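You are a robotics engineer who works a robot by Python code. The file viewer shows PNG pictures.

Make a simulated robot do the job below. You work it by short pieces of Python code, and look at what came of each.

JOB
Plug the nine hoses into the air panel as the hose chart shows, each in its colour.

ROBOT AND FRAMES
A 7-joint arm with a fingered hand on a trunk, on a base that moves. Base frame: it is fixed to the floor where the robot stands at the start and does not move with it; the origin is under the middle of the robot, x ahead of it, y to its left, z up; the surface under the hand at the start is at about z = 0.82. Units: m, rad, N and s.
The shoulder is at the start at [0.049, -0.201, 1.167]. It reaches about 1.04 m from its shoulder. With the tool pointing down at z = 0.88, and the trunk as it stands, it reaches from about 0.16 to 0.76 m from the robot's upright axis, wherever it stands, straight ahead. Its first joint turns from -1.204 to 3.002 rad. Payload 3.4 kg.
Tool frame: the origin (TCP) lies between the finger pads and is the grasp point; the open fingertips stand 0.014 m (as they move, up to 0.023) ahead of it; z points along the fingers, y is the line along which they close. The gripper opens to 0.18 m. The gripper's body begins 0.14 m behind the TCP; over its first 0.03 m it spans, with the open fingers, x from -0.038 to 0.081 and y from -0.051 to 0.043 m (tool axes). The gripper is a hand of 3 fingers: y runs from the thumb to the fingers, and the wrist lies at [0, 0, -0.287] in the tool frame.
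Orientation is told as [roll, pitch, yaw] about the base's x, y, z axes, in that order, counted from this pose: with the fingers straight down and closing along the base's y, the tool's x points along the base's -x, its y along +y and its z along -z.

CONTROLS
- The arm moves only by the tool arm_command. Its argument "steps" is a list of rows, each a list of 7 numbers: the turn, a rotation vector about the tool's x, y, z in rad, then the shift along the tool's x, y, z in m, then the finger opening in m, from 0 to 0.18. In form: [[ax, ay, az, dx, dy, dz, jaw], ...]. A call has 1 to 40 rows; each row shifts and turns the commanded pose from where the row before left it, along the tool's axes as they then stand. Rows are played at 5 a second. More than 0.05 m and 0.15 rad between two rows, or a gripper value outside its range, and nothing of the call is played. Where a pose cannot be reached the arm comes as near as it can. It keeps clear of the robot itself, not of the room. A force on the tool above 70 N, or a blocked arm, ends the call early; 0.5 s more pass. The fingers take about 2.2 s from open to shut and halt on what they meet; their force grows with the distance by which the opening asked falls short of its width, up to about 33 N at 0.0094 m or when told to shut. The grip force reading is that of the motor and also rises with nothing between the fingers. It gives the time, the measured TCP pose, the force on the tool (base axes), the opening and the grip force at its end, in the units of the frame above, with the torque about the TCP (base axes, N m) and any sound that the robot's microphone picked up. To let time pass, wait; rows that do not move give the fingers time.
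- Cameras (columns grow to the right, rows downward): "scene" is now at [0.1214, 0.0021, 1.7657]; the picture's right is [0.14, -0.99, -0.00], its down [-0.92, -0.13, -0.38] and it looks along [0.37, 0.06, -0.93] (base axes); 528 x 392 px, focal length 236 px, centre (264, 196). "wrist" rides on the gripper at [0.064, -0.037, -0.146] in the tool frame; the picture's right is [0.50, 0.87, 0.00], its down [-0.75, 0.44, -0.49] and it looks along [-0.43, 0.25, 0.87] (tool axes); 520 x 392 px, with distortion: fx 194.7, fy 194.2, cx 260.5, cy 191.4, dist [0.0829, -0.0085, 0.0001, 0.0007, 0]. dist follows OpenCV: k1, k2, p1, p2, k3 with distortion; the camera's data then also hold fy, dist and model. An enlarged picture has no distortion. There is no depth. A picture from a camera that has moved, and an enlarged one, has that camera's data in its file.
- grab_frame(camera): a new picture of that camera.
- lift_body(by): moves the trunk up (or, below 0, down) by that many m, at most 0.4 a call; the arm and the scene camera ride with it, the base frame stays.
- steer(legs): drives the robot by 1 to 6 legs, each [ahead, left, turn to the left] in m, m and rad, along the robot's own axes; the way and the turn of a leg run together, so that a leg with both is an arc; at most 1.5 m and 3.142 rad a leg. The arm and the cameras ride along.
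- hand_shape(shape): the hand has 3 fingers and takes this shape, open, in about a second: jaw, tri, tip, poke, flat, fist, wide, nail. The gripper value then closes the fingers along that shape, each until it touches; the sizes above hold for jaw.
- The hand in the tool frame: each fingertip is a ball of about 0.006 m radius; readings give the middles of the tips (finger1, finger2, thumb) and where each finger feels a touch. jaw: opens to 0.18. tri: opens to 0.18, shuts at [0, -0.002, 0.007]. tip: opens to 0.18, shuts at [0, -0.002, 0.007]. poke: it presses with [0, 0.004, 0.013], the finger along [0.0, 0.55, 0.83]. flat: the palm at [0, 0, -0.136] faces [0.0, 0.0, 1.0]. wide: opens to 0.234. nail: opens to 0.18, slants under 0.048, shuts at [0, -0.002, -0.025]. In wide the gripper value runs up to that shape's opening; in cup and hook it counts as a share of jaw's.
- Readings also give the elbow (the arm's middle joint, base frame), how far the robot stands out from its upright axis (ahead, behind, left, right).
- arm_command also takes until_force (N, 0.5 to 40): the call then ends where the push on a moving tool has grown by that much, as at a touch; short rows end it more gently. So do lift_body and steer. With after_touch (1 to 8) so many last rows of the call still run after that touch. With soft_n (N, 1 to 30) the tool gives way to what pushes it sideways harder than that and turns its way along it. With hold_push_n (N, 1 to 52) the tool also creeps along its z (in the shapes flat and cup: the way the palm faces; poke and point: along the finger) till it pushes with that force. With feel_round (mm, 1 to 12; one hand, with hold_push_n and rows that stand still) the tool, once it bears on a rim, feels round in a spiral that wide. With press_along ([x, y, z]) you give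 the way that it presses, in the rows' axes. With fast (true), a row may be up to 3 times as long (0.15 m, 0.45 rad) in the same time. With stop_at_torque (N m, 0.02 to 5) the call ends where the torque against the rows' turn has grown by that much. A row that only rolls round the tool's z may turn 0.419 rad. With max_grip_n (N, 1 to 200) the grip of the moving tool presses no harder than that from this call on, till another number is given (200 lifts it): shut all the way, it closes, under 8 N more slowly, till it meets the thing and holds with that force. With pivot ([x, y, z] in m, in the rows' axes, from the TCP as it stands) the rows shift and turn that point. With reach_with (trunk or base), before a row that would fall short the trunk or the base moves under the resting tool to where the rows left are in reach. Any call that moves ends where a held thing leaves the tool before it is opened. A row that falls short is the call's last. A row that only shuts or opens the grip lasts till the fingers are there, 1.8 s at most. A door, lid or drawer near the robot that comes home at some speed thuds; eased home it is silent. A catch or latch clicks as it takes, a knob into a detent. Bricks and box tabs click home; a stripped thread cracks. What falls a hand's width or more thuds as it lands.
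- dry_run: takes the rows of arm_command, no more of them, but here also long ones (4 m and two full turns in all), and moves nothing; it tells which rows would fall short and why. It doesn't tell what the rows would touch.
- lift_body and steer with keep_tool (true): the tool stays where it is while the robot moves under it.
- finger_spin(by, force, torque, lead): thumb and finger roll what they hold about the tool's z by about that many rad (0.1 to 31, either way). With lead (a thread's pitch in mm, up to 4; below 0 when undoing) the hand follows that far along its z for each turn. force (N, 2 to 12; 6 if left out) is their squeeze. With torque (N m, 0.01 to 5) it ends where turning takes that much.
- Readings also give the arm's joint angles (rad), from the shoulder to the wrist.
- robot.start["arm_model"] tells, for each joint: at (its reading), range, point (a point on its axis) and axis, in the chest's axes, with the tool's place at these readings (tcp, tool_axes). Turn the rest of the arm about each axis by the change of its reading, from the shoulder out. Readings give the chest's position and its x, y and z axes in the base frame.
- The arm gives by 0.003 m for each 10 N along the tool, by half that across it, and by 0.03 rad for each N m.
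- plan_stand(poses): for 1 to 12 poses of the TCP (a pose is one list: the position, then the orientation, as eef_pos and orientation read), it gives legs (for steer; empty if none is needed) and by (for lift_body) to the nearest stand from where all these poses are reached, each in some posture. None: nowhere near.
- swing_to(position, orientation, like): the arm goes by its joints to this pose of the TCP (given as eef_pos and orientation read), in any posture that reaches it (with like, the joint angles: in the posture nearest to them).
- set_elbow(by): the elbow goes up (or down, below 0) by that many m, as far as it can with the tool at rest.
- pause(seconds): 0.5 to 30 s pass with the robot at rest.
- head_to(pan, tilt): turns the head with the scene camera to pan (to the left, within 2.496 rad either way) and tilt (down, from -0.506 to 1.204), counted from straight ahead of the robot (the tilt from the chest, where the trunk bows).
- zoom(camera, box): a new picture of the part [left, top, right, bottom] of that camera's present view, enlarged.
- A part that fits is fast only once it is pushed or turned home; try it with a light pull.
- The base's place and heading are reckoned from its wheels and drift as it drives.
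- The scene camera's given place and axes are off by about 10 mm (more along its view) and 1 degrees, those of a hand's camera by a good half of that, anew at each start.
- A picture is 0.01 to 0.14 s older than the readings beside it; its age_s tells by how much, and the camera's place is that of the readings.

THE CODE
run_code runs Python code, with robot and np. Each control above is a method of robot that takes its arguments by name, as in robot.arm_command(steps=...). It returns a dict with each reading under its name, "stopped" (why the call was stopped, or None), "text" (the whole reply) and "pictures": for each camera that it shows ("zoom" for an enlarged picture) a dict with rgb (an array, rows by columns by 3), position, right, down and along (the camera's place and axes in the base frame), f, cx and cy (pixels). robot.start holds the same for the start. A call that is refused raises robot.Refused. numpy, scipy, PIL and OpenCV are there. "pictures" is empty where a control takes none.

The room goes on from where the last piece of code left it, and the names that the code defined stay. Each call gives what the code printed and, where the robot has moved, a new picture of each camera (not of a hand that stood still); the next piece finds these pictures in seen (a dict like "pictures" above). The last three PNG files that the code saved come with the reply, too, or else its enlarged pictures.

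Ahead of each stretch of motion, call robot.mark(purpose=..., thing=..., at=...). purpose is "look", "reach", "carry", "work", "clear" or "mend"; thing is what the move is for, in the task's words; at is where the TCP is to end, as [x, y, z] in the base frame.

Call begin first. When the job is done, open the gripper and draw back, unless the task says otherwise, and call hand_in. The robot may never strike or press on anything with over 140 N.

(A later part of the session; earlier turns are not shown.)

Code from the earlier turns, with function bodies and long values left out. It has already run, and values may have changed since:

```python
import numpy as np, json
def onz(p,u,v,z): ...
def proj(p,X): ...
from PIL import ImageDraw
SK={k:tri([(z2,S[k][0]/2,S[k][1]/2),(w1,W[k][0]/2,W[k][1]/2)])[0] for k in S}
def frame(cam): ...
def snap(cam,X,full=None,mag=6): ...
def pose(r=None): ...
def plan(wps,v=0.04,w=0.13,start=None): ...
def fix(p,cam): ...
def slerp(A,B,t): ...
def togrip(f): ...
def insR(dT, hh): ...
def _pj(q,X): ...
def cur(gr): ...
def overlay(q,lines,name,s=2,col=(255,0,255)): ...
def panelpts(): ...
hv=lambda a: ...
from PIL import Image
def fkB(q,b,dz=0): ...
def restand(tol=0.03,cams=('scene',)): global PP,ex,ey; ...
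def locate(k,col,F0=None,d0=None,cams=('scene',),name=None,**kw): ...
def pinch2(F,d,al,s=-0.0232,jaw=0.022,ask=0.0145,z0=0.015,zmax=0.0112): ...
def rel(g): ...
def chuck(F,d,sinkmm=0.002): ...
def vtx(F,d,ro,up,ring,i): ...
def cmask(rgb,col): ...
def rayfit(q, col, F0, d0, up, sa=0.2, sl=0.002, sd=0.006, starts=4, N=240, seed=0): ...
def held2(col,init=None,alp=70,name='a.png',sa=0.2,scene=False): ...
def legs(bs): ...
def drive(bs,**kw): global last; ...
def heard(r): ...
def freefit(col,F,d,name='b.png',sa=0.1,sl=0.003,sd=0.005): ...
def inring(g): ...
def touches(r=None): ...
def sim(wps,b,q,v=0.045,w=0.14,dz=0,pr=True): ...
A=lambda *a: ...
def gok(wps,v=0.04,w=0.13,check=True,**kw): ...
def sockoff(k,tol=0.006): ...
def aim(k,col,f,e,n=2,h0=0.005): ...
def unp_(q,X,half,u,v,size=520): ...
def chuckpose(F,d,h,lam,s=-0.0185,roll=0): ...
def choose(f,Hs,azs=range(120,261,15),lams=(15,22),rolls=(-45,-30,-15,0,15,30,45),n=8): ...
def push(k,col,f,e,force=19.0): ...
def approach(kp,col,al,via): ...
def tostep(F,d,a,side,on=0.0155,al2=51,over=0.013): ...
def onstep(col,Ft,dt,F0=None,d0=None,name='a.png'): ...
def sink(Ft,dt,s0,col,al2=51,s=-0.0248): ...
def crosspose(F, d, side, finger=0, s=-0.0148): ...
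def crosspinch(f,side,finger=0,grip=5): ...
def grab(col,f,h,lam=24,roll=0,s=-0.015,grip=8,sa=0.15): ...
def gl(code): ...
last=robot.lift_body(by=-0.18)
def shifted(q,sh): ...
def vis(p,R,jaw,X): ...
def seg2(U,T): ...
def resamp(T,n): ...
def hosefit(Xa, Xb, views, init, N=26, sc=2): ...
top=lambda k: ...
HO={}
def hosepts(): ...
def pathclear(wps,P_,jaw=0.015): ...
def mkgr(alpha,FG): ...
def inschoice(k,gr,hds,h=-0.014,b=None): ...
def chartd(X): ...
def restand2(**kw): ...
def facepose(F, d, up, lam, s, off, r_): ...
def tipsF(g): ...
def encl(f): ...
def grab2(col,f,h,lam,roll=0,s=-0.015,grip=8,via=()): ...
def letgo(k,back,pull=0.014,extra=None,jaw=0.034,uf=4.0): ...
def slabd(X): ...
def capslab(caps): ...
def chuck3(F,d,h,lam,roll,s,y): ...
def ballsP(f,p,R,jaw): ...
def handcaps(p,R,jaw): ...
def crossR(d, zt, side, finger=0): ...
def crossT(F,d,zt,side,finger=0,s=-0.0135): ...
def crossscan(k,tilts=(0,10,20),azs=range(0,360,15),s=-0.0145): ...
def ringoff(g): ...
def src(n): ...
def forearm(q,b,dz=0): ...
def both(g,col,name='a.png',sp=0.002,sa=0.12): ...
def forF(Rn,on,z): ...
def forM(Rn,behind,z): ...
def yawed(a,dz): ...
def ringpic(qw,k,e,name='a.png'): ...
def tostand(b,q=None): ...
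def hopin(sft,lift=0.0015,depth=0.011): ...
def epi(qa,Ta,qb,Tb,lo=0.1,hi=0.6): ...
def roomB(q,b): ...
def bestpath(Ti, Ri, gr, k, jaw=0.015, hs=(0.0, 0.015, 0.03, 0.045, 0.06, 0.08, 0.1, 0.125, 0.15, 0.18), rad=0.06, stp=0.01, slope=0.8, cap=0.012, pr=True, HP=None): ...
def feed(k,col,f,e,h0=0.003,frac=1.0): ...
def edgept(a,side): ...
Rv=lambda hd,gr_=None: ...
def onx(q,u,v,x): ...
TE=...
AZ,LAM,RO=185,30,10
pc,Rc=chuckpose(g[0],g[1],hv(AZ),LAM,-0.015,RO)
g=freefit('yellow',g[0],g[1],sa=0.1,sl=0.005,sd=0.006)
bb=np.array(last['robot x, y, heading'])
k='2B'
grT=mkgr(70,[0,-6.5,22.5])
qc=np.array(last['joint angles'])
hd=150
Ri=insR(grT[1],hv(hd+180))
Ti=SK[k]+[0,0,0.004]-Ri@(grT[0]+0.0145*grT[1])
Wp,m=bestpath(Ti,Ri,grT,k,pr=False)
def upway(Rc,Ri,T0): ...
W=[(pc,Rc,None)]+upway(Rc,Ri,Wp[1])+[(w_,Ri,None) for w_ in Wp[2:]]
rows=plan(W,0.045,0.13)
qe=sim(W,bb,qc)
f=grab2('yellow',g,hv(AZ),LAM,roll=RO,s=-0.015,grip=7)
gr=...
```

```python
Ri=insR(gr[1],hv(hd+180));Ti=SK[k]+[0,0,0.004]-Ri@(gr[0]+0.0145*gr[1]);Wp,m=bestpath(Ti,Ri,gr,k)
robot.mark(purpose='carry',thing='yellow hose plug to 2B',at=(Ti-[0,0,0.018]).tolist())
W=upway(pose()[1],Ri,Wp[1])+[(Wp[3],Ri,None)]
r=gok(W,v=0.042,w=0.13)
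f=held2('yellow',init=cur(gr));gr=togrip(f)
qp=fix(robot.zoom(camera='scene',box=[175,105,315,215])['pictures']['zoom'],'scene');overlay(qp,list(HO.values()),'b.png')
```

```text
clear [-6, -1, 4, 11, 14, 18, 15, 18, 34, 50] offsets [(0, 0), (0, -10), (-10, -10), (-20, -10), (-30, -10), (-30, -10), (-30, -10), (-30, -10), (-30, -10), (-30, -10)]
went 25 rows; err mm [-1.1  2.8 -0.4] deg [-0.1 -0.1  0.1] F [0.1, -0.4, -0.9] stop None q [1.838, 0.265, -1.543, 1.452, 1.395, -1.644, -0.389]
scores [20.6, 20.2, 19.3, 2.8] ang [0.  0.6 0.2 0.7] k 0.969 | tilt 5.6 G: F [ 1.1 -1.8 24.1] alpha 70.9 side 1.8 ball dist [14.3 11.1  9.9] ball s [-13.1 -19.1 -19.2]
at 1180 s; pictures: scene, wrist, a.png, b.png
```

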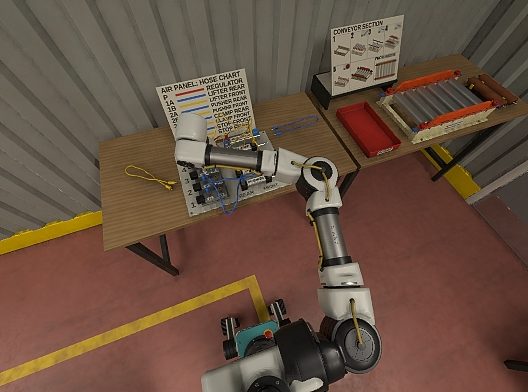

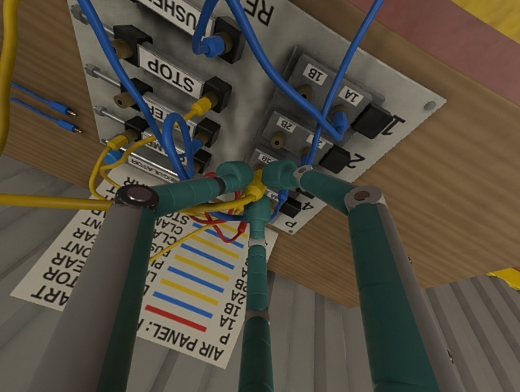

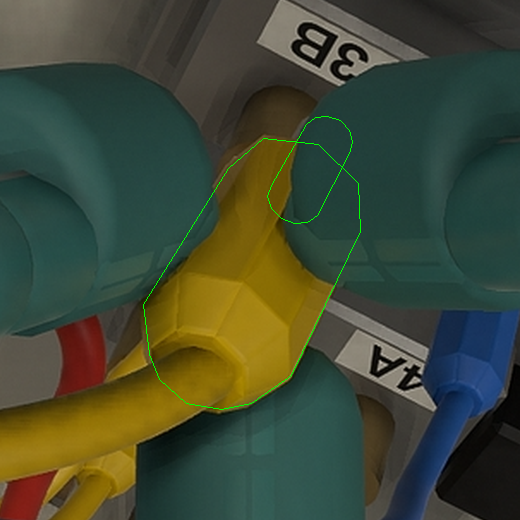

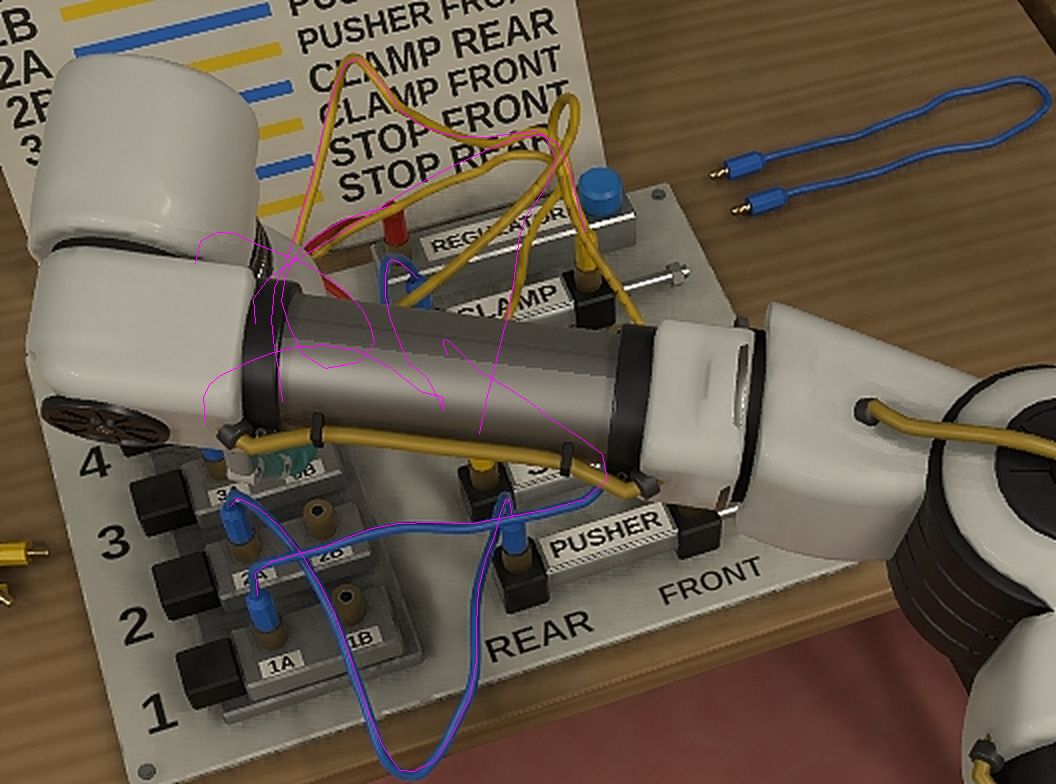

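```python
e=sockoff(k,0.008)
p,R=pose();Ti2=SK[k]+e+[0,0,0.009]-Ri@(gr[0]+0.0145*gr[1])
W=[(w_-Ti+Ti2-[0,0,0.005],Ri,None) for w_ in Wp[4:8]]+[(Ti2+[0,-0.003,0],Ri,None)]
r=gok(W,v=0.018,check=False)
f=held2('yellow',init=cur(gr));gr=togrip(f);e=sockoff(k,0.008)
print('tip off',((f[0]+0.0142*f[1]-SK[k]-e)*1000).round(1))
ringpic(fix(frame('wrist'),'wrist'),k,e,'b.png')
```

```text
socket offset mm [ 0.9 -0.5  0. ] ['2B', 'LF'] [1 1]
went 6 rows; err mm [ 2.8 -1.7  0.5] deg [0.  0.  0.2] F [-0.9, -0.3, -0.1] stop None q [1.721, 0.229, -1.625, 1.361, 1.295, -1.51, -0.414]
scores [22.1, 22.0, 21.9, 19.0] ang [0.  0.2 0.2 1.4] k 0.977 | tilt 6.0 G: F [ 0.5 -2.8 24.6] alpha 75.7 side 0.3 ball dist [12.3 11.9  9.5] ball s [-14.9 -19.  -18.8]

socket offset mm [-2.   0.5  0. ] ['SF', 'LF'] [1 1]
tip off [ 5.7 -6.8  9. ]
at 1185 s; pictures: scene, wrist, a.png, b.png
```

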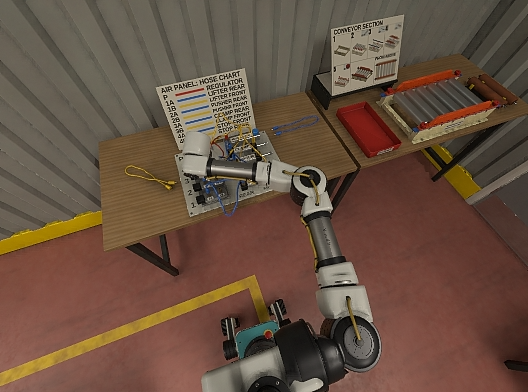

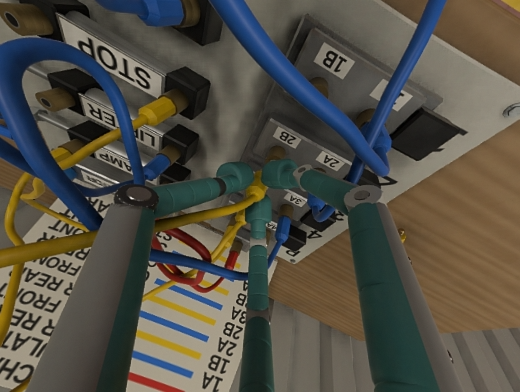

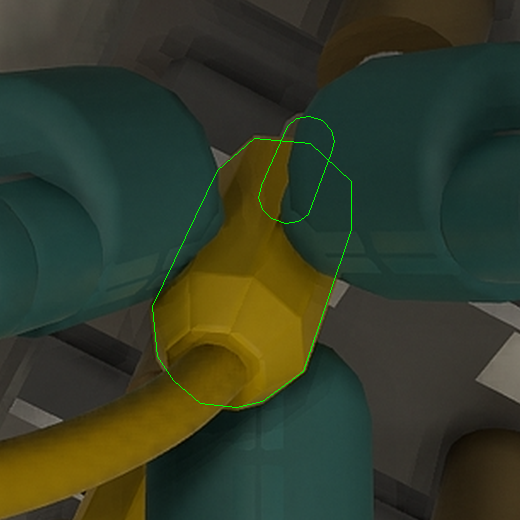

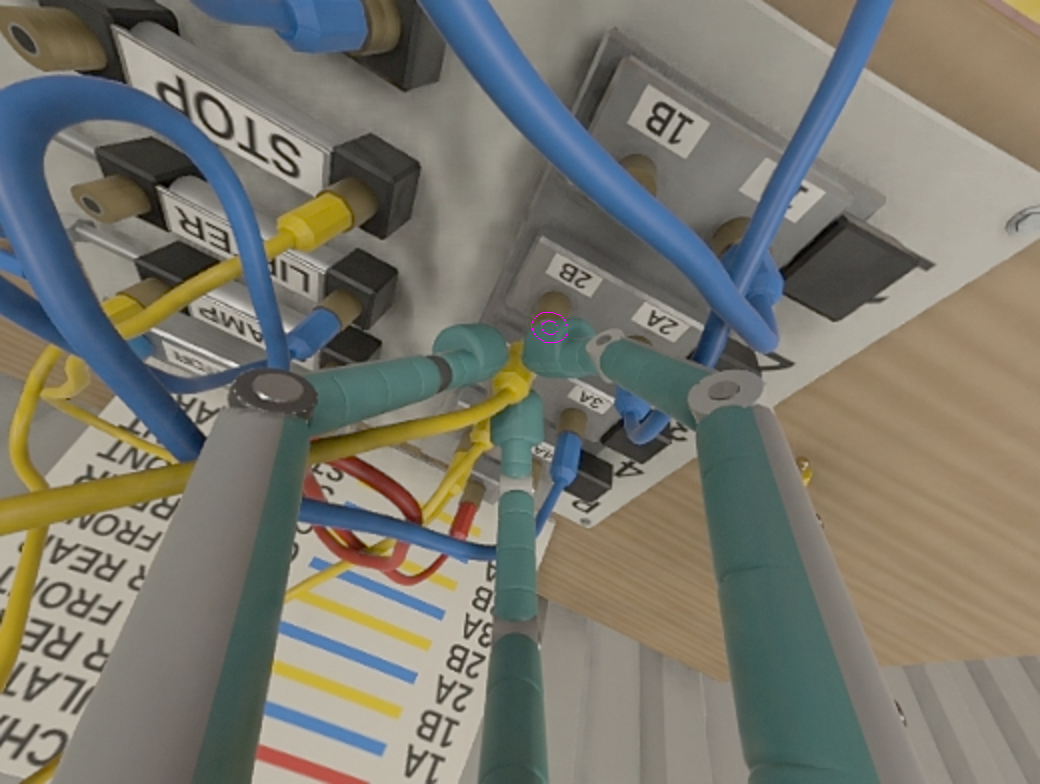

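```python
qr=fix(snap('wrist',SK[k],mag=6),'wrist')
im=Image.fromarray(np.clip((qr['rgb']/255.)**0.6*255,0,255).astype(np.uint8)).resize((1040,784),Image.BICUBIC);dr=ImageDraw.Draw(im);t=np.linspace(0,2*np.pi,60)
for ee,cc in ((np.array([0.0009,-0.0005,0]),'magenta'),(e,'lime')):
    for rr in (0.004,0.009):
        U=_pj(qr,SK[k]+ee+rr*np.c_[np.cos(t),np.sin(t),0*t])*2;dr.line([tuple(u) for u in U],fill=cc)
im.save('a.png')
```

```text
at 1187 s; pictures: a.png
```

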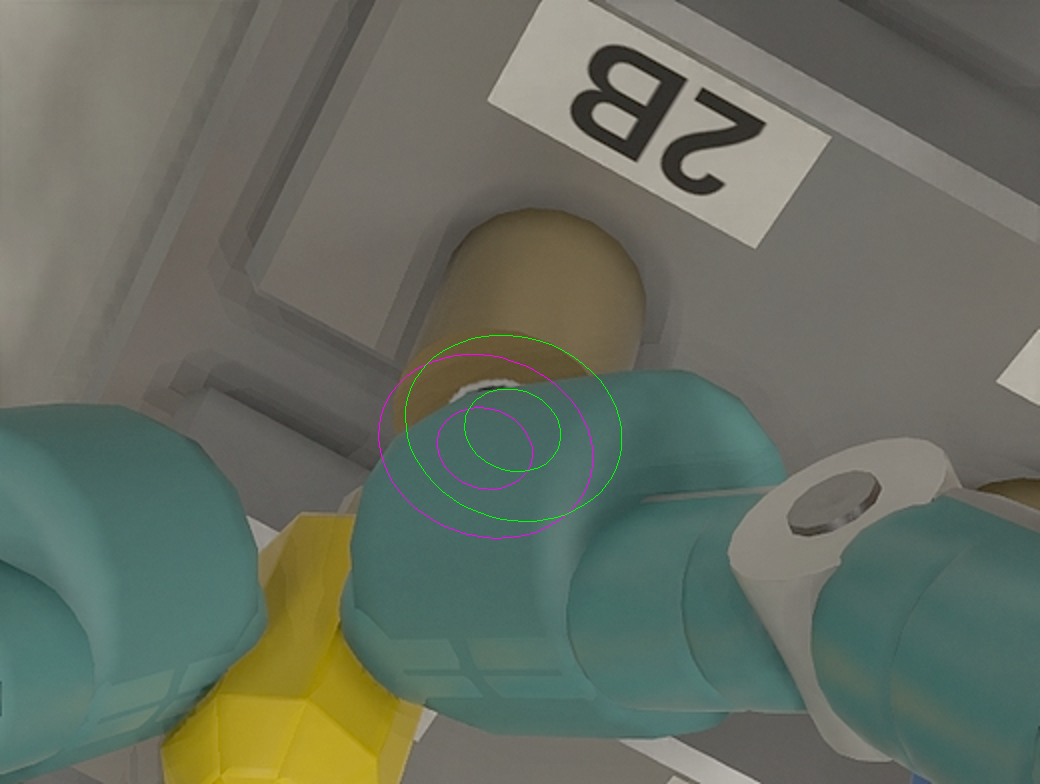

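```python
e=onz(qr,500/2,424/2,SK[k][2])-SK[k];print(e)
f=held2('yellow',init=cur(gr));gr=togrip(f)
f,off=feed(k,'yellow',f,e)
```

```text
[-0.00198248 -0.000686    0.        ]
scores [22.4, 22.3, 22.3, 22.0] ang [0.  0.1 0.1 0.2] k 0.976 | tilt 9.3 G: F [ 1.4 -2.3 23.5] alpha 78.0 side 2.7 ball dist [12.  11.9  9.9] ball s [-14.3 -17.2 -17.9]
went 3 rows; err mm [-1.   0.2  0.3] deg [ 0.1  0.1 -0.1] F [0.1, -0.6, 0.5] stop None q [1.721, 0.091, -1.606, 1.08, 1.417, -1.606, -0.588]
scores [22.2, 22.2, 22.2, 22.1] ang [0.  0.1 0.  0.1] k 0.971 | tilt 0.4 G: F [ 2.8 -2.2 21.2] alpha 77.7 side 2.4 ball dist [12.  10.6 11.6] ball s [-12.  -15.1 -16.6]
tip off [-0.6  1.5  5.8]
went 7 rows; err mm [ 1.4 -0.6 11.1] deg [-0.   0.1  0. ] F [-0.5, -0.2, 1.1] stop stopped in row 6: the force on the tool changed by as much as was asked; the commanded pose now lies on the row's line, as far along as the tool got q [1.712, 0.091, -1.606, 1.079, 1.408, -1.6, -0.59]
  p [0.5319, 0.0964, 0.9179] F [-0.5, -0.2, 1.1] T [0.02, 0.0, 0.01] w 0.0131 g 7.3
  tipsG [[-1.1, -11.0, 6.1], [12.9, 6.6, 6.5], [-9.0, 4.5, 6.1]]
  touchG [[1.6, -6.1, 7.2], [9.3, 5.4, 7.3], [-4.8, 3.5, 6.1]]
  > stopped in row 6: the force on the tool changed by as much as was asked; the commanded pose now lies on the row's line, as far along as the tool got
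scores [24.3, 24.2, 24.0, 23.9] ang [0.  0.1 0.1 0. ] k 0.974 | tilt 0.6 G: F [ 2.7 -2.  21.6] alpha 77.7 side 2.1 ball dist [12.6 12.  11.5] ball s [-13.4 -16.2 -17. ]
tip off mm [ 1.5 -0.6  0.8]
at 1195 s; pictures: scene, wrist, b.png, a.png
```

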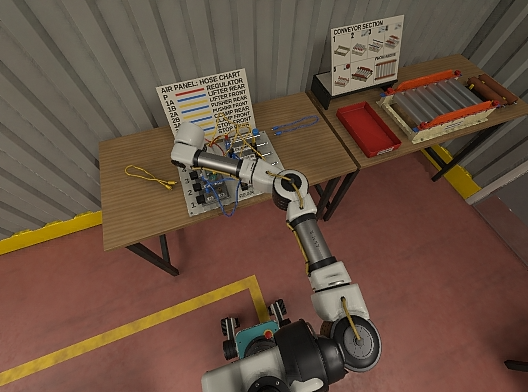

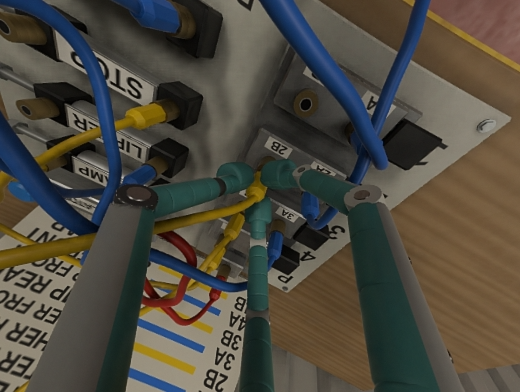

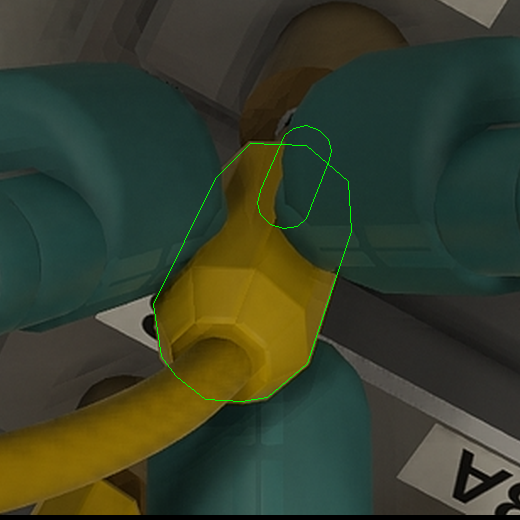

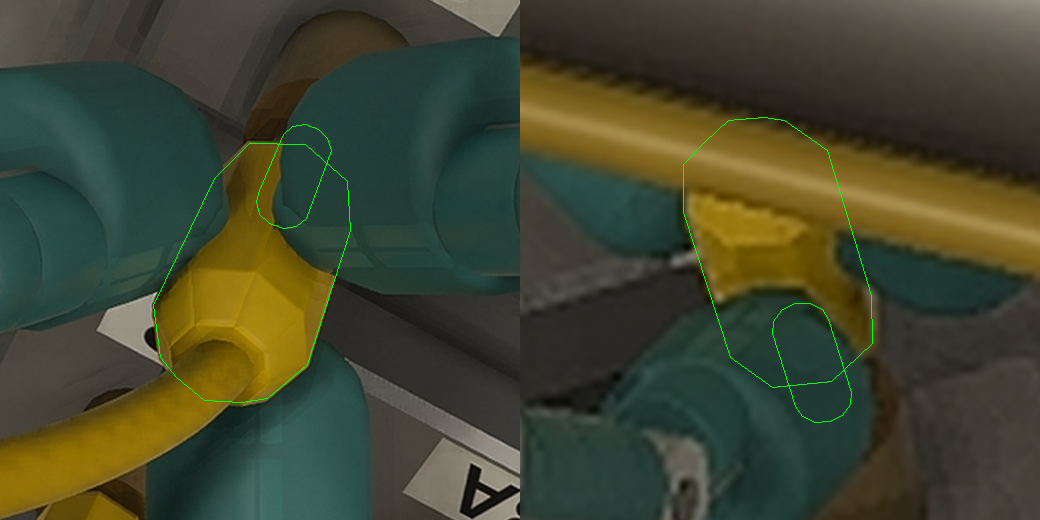

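```python
e2=sockoff(k,0.006);em=0.5*(e+e2) if np.linalg.norm(e2-e)<0.003 else e
off=f[0]+0.0142*f[1]-SK[k]-em;print(e,e2,off)
r=hopin(-off*[1,1,0])
f=held2('yellow',init=cur(gr),sa=0.1,scene=True);gr=togrip(f);off=f[0]+0.0142*f[1]-SK[k]-em;print('tip off',(off*1000).round(1));e=em
```

```text
socket offset mm [0.1 0.5 0. ] ['1B', 'LF'] [1 1]
[-0.00198248 -0.000686    0.        ] [0.00009477 0.00050332 0.        ] [ 0.00049573 -0.00123914  0.00075362]
landed off mm [ 1.8 -0.6 -0. ]
went 5 rows; err mm [ 2.1 -0.4  8.1] deg [-0.1 -0.  -0. ] F [-1.0, -0.1, 1.6] stop stopped in row 5: the force on the tool changed by as much as was asked; the commanded pose now lies on the row's line, as far along as the tool got q [1.71, 0.087, -1.6, 1.072, 1.403, -1.602, -0.595]
  p [0.5331, 0.0974, 0.9172] F [-1.0, -0.1, 1.6] T [-0.01, 0.0, 0.04] w 0.0127 g 6.9
  tipsG [[-1.1, -11.0, 6.1], [12.9, 6.6, 6.5], [-9.0, 4.5, 6.1]]
  touchG [[0.5, -6.7, 6.8], [8.9, 5.6, 7.3], [-4.6, 4.6, 6.1]]
  > stopped in row 5: the force on the tool changed by as much as was asked; the commanded pose now lies on the row's line, as far along as the tool got
scores [24.0, 23.8, 23.8, 23.7] ang [0.  0.1 0.1 0. ] k 0.979 | tilt 1.2 G: F [ 0.8 -1.2 20.8] alpha 77.0 side 1.8 ball dist [13.  13.4  9.6] ball s [-12.2 -15.3 -16. ]
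tip off [ 1.1 -2.1  1.1]
at 1198 s; pictures: scene, wrist, a.png
```

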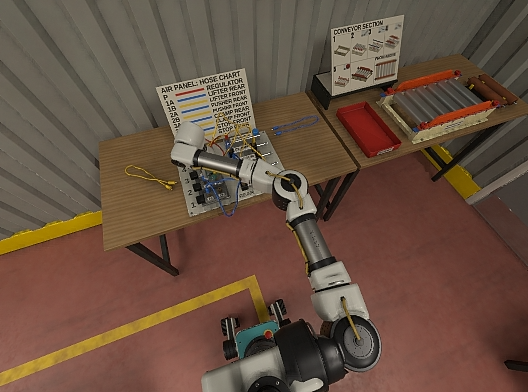

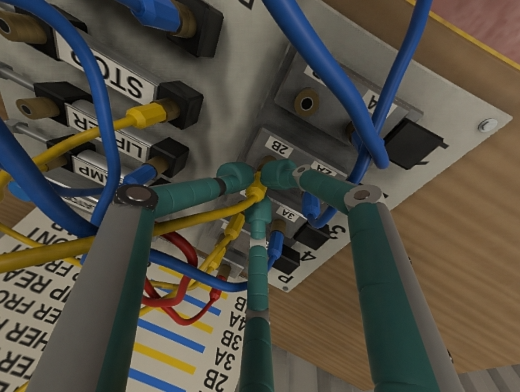

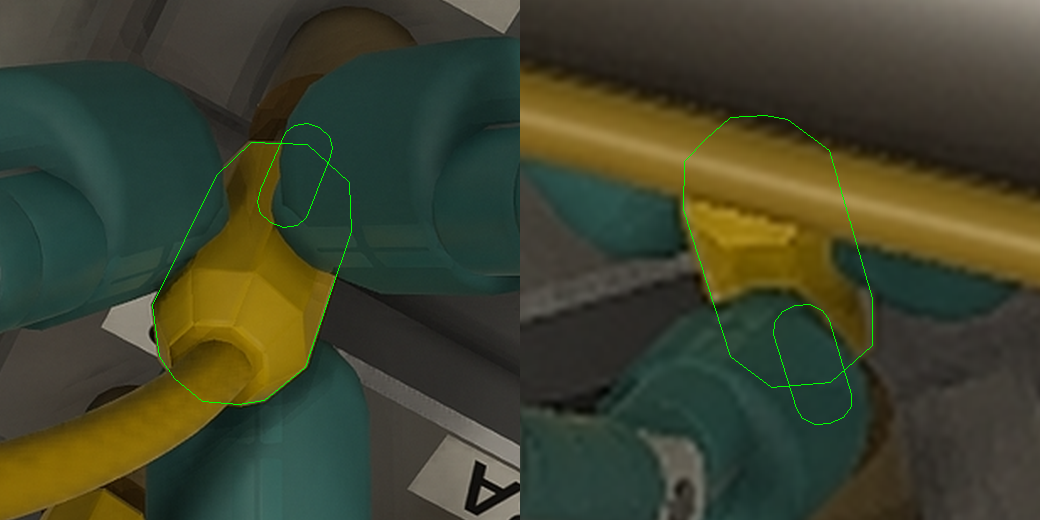

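```python
qr=fix(snap('wrist',SK[k]+[0,0,0.008],mag=6),'wrist')
im=Image.fromarray(np.clip((qr['rgb']/255.)**0.6*255,0,255).astype(np.uint8)).resize((1040,784),Image.BICUBIC);dr=ImageDraw.Draw(im);t=np.linspace(0,2*np.pi,60)
tip=f[0]+0.0142*f[1];u=proj(qr,tip);tz=onz(qr,u[0],u[1],SK[k][2]);print('tip on rim plane',((tz-SK[k])*1000).round(1))
for X_,cc,rs in ((SK[k]+e,'magenta',(0.004,0.009)),(tz,'lime',(0.003,))):
    for rr in rs:
        U=_pj(qr,X_+rr*np.c_[np.cos(t),np.sin(t),0*t])*2;dr.line([tuple(u) for u in U],fill=cc)
im.save('a.png');print(proj(qr,SK[k]+e)*2,proj(qr,tz)*2)
```

```text
tip on rim plane [ 0.7 -2.1  0. ]
[513.69700777 397.27666909] [482.28278173 399.64423399]
at 1198 s; pictures: a.png
```

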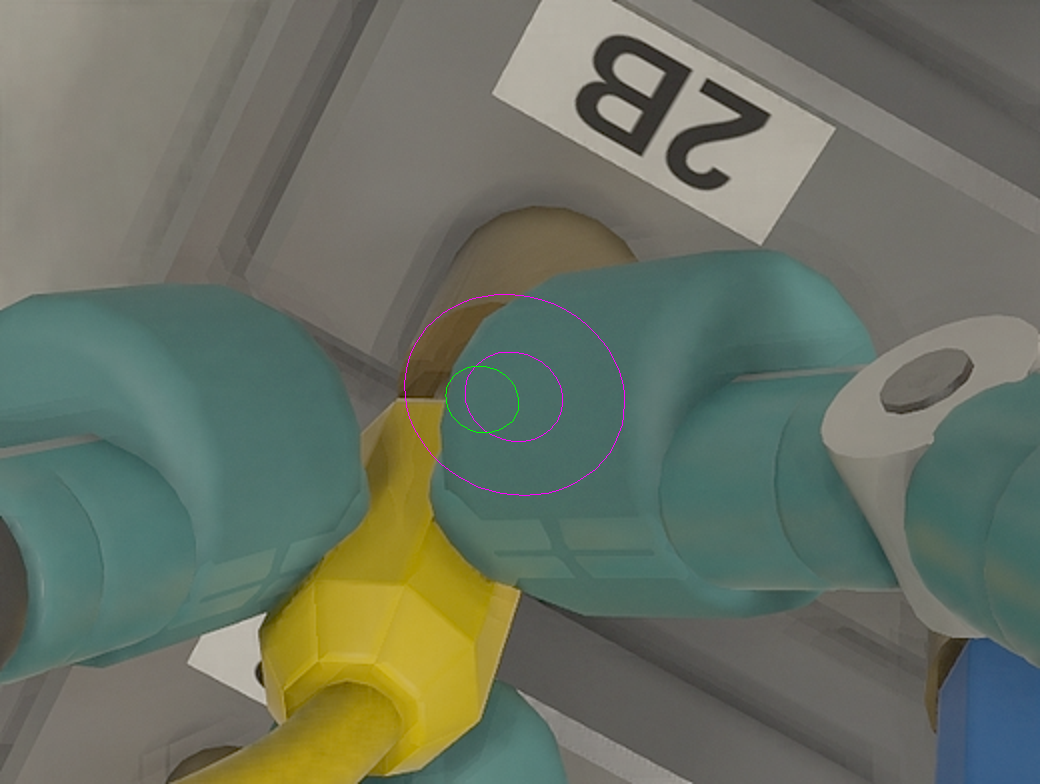

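```python
cs=onz(qr,507/2,404/2,SK[k][2]);sft=cs-tz;print(sft);p0=pose()[0]
r=hopin(sft,lift=0.0012);print('moved',((pose()[0]-p0)*1000).round(1))
f=held2('yellow',init=cur(gr),sa=0.1,scene=False,name='b.png');gr=togrip(f);e=cs-SK[k];off=f[0]+0.0142*f[1]-SK[k]-e;print('tip off',(off*1000).round(1))
def rimpic(k,f,e,name='a.png'):
    qr=fix(snap('wrist',SK[k]+[0,0,0.008],mag=6),'wrist')
    im=Image.fromarray(np.clip((qr['rgb']/255.)**0.6*255,0,255).astype(np.uint8)).resize((1040,784),Image.BICUBIC);dr=ImageDraw.Draw(im);t=np.linspace(0,2*np.pi,60)
    tip=f[0]+0.0142*f[1];u=proj(qr,tip);tz=onz(qr,u[0],u[1],SK[k][2])
    for X_,cc,rs in ((SK[k]+e,'magenta',(0.004,0.009)),(tz,'lime',(0.003,))):
        for rr in rs:
            U=_pj(qr,X_+rr*np.c_[np.cos(t),np.sin(t),0*t])*2;dr.line([tuple(u) for u in U],fill=cc)
    im.save(name);print('ring px',(proj(qr,SK[k]+e)*2).round(),'tip px',(proj(qr,tz)*2).round());return qr,tz
qr,tz=rimpic(k,f,e)
```

```text
[-0.00083823  0.00185751  0.        ]
landed off mm [-0.8  1.  -0. ]
went 4 rows; err mm [-2.  -0.4  3.2] deg [-0.1 -0.1 -0.1] F [0.0, -0.1, -4.0] stop stopped in row 4: the force on the tool changed by as much as was asked; the commanded pose now lies on the row's line, as far along as the tool got q [1.7, 0.089, -1.599, 1.08, 1.396, -1.6, -0.586]
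  p [0.5304, 0.0987, 0.9112] F [0.0, -0.1, -4.0] T [0.02, 0.0, 0.03] w 0.0127 g 6.8
  tipsG [[-1.1, -11.0, 6.1], [12.9, 6.6, 6.5], [-9.0, 4.5, 6.1]]
  touchG [[0.7, -6.0, 6.7], [9.1, 4.9, 7.0], [-4.6, 3.4, 5.8]]
  > stopped in row 4: the force on the tool changed by as much as was asked; the commanded pose now lies on the row's line, as far along as the tool got
moved [-2.7  1.3 -6. ]
scores [22.8, 22.8, 22.8, 22.7] ang [0.  0.1 0.2 0.1] k 0.974 | tilt 1.0 G: F [ 2.3 -1.2 21.7] alpha 78.5 side 1.9 ball dist [13.1 12.1 11.1] ball s [-13.4 -16.1 -16.8]
tip off [-1.3  0.3 -5.8]
ring px [507. 404.] tip px [533. 361.]
at 1201 s; pictures: scene, wrist, b.png, a.png
```

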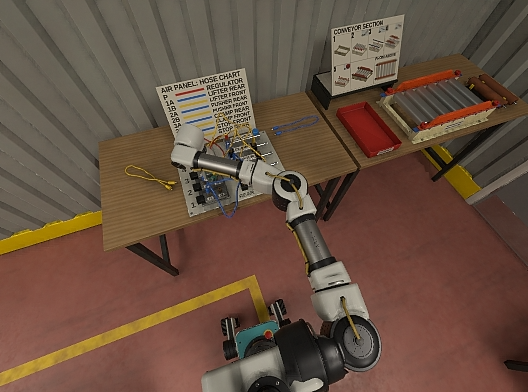

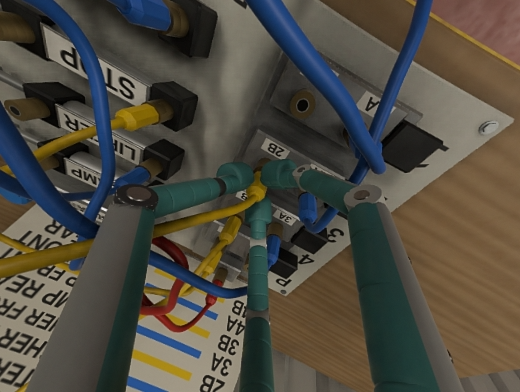

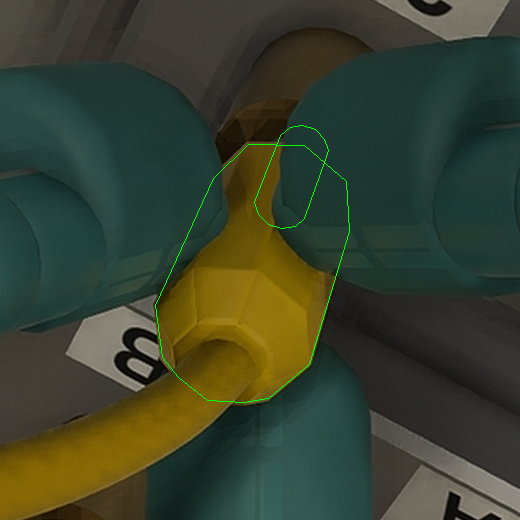

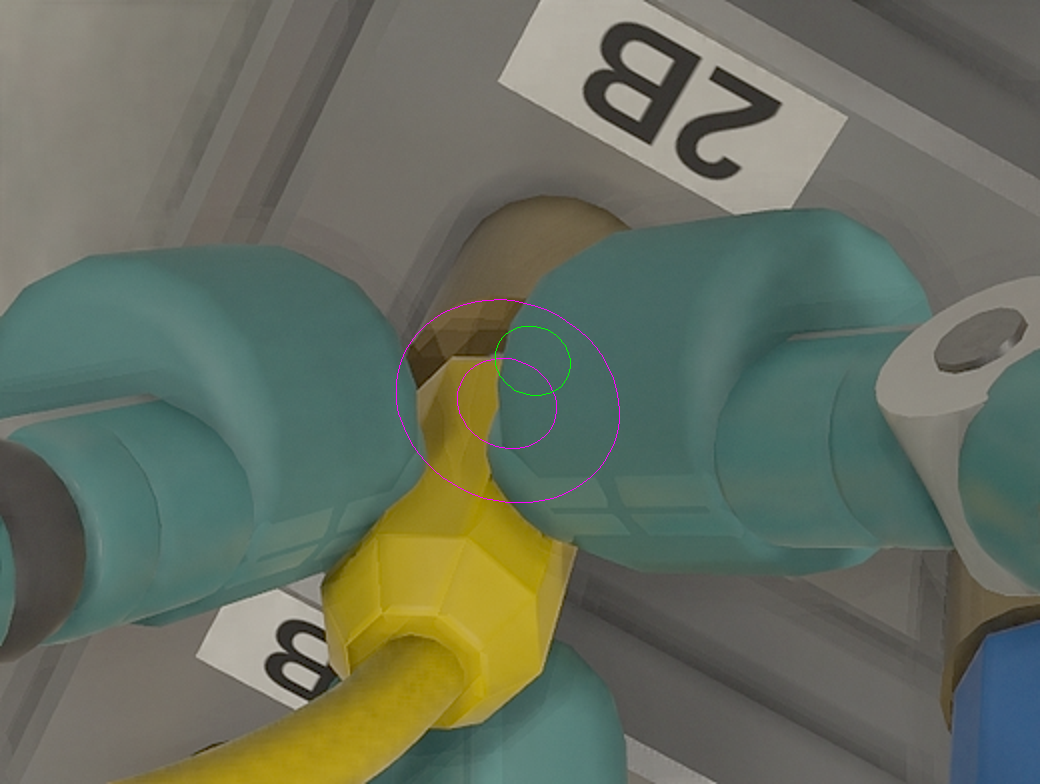

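```python
robot.mark(purpose='work',thing='yellow plug into 2B',at=(pose()[0]-[0,0,0.009]).tolist())
ok=push(k,'yellow',f,e);print(ok)
f=held2('yellow',init=cur(gr),sa=0.1,scene=True);print('tip off',((f[0]+0.0142*f[1]-SK[k]-e)*1000).round(1))
Image.fromarray(frame('wrist')['rgb']).resize((1040,784),Image.BICUBIC).save('b.png')
```

```text
went 10 rows; err mm [ 0.3  0.8 10.3] deg [ 0.   0.5 -0.1] F [-1.3, -0.9, 11.0] stop None q [1.681, 0.086, -1.6, 1.073, 1.377, -1.585, -0.586]
  p [0.5314, 0.0991, 0.9021] F [-1.3, -0.9, 11.0] T [0.01, -0.02, 0.05] w 0.0139 g 6.7
  tipsG [[-0.9, -8.4, 5.8], [10.3, 7.4, 7.2], [-10.1, 5.3, 5.8]]
  touchG [[0.2, -6.1, 6.1], [8.0, 5.8, 6.4], [-6.1, 4.3, 5.6]]
  > heard: snap
went down mm 9.1 of 8.4
True
scores [25.8, 25.8, 25.8, 25.8] ang [0.  0.1 0.1 0.1] k 0.973 | tilt 1.5 G: F [ 2.2 -1.4 18.9] alpha 76.4 side 1.5 ball dist [10.2 10.3 12.4] ball s [-11.2 -13.2 -14.6]
tip off [ -1.2   1.3 -12.2]
at 1203 s; pictures: scene, wrist, a.png, b.png
```

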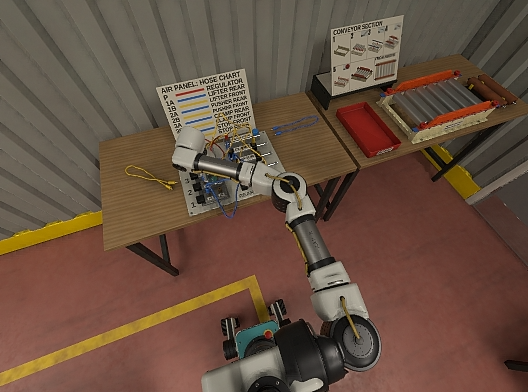

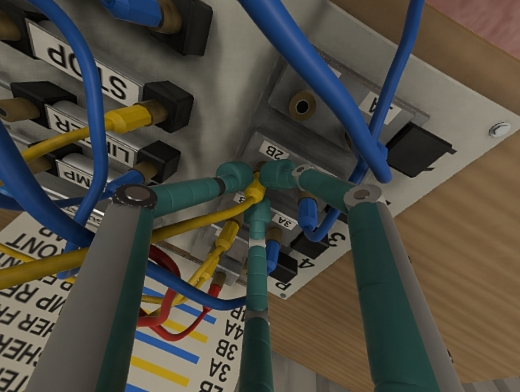

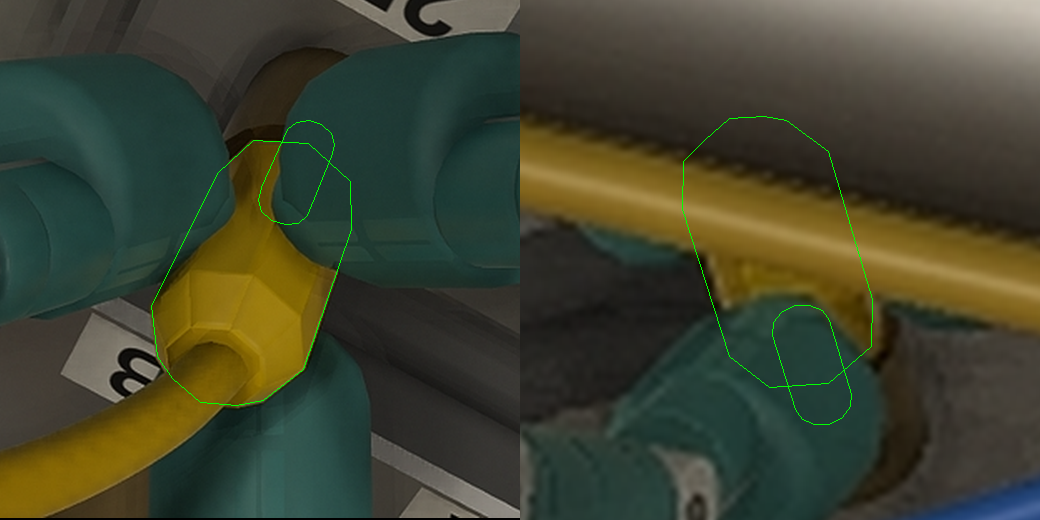

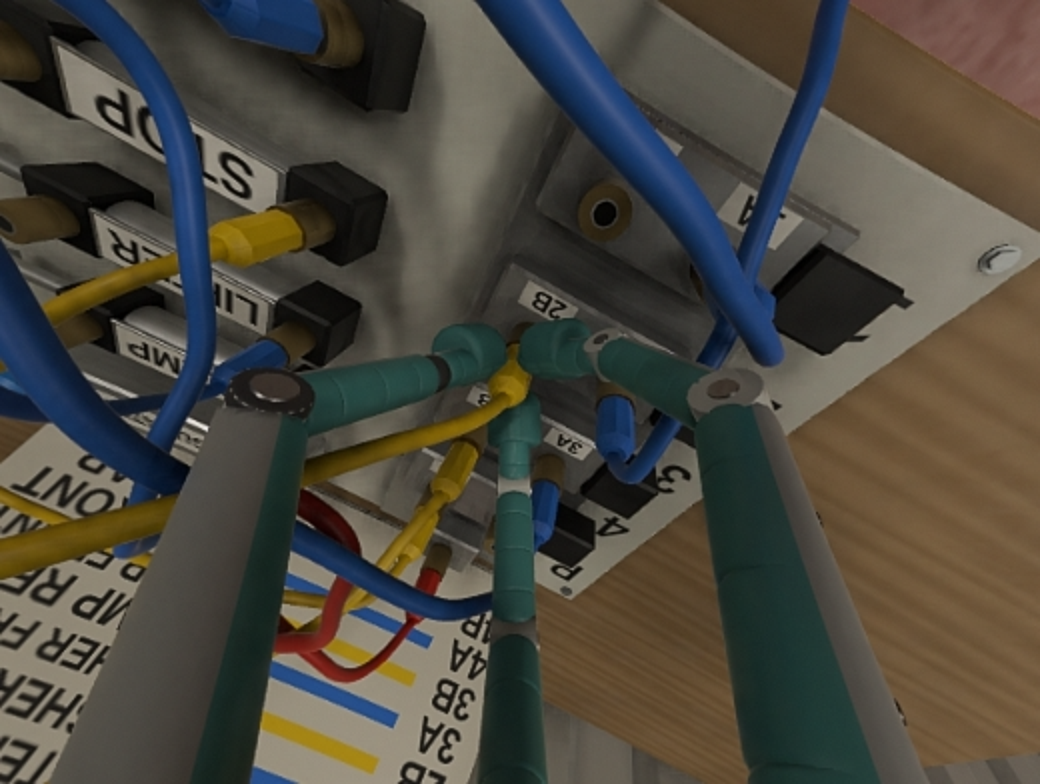

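```python
p,R=pose();back=np.array([-0.022,-0.002,0])
ext=[(p+[-0.03,0,0.125],R,0.027),(p+[-0.04,0.01,0.175],R,0.027)]
print(pathclear([(p+[0,0,0.005],R,None),(p+0.35*back+[0,0,0.029],R,None),(p+back+[0,0,0.065],R,None)]+ext,hosepts(),0.027))
r=letgo(k,back,pull=0.012,jaw=0.027,extra=ext);PP=panelpts()
Image.fromarray(frame('wrist')['rgb']).resize((1040,784),Image.BICUBIC).save('b.png')
```

```text
[0, -4, -8, -3, -2, 4, 15, 18, 19, 22, 29, 40, 52]
pull: F [0.7, -0.9, -2.7] rose mm 1.1 ['mean force: [-0.45, -0.46, -1.41]']
went 8 rows; err mm [-1.7  0.6  0.6] deg [ 0.1 -0.4  0.1] F [0.3, -0.3, 0.3] stop None q [1.951, 0.096, -1.491, 1.145, 1.559, -1.829, -0.545]
heard []
at 1213 s; pictures: scene, wrist, b.png
```

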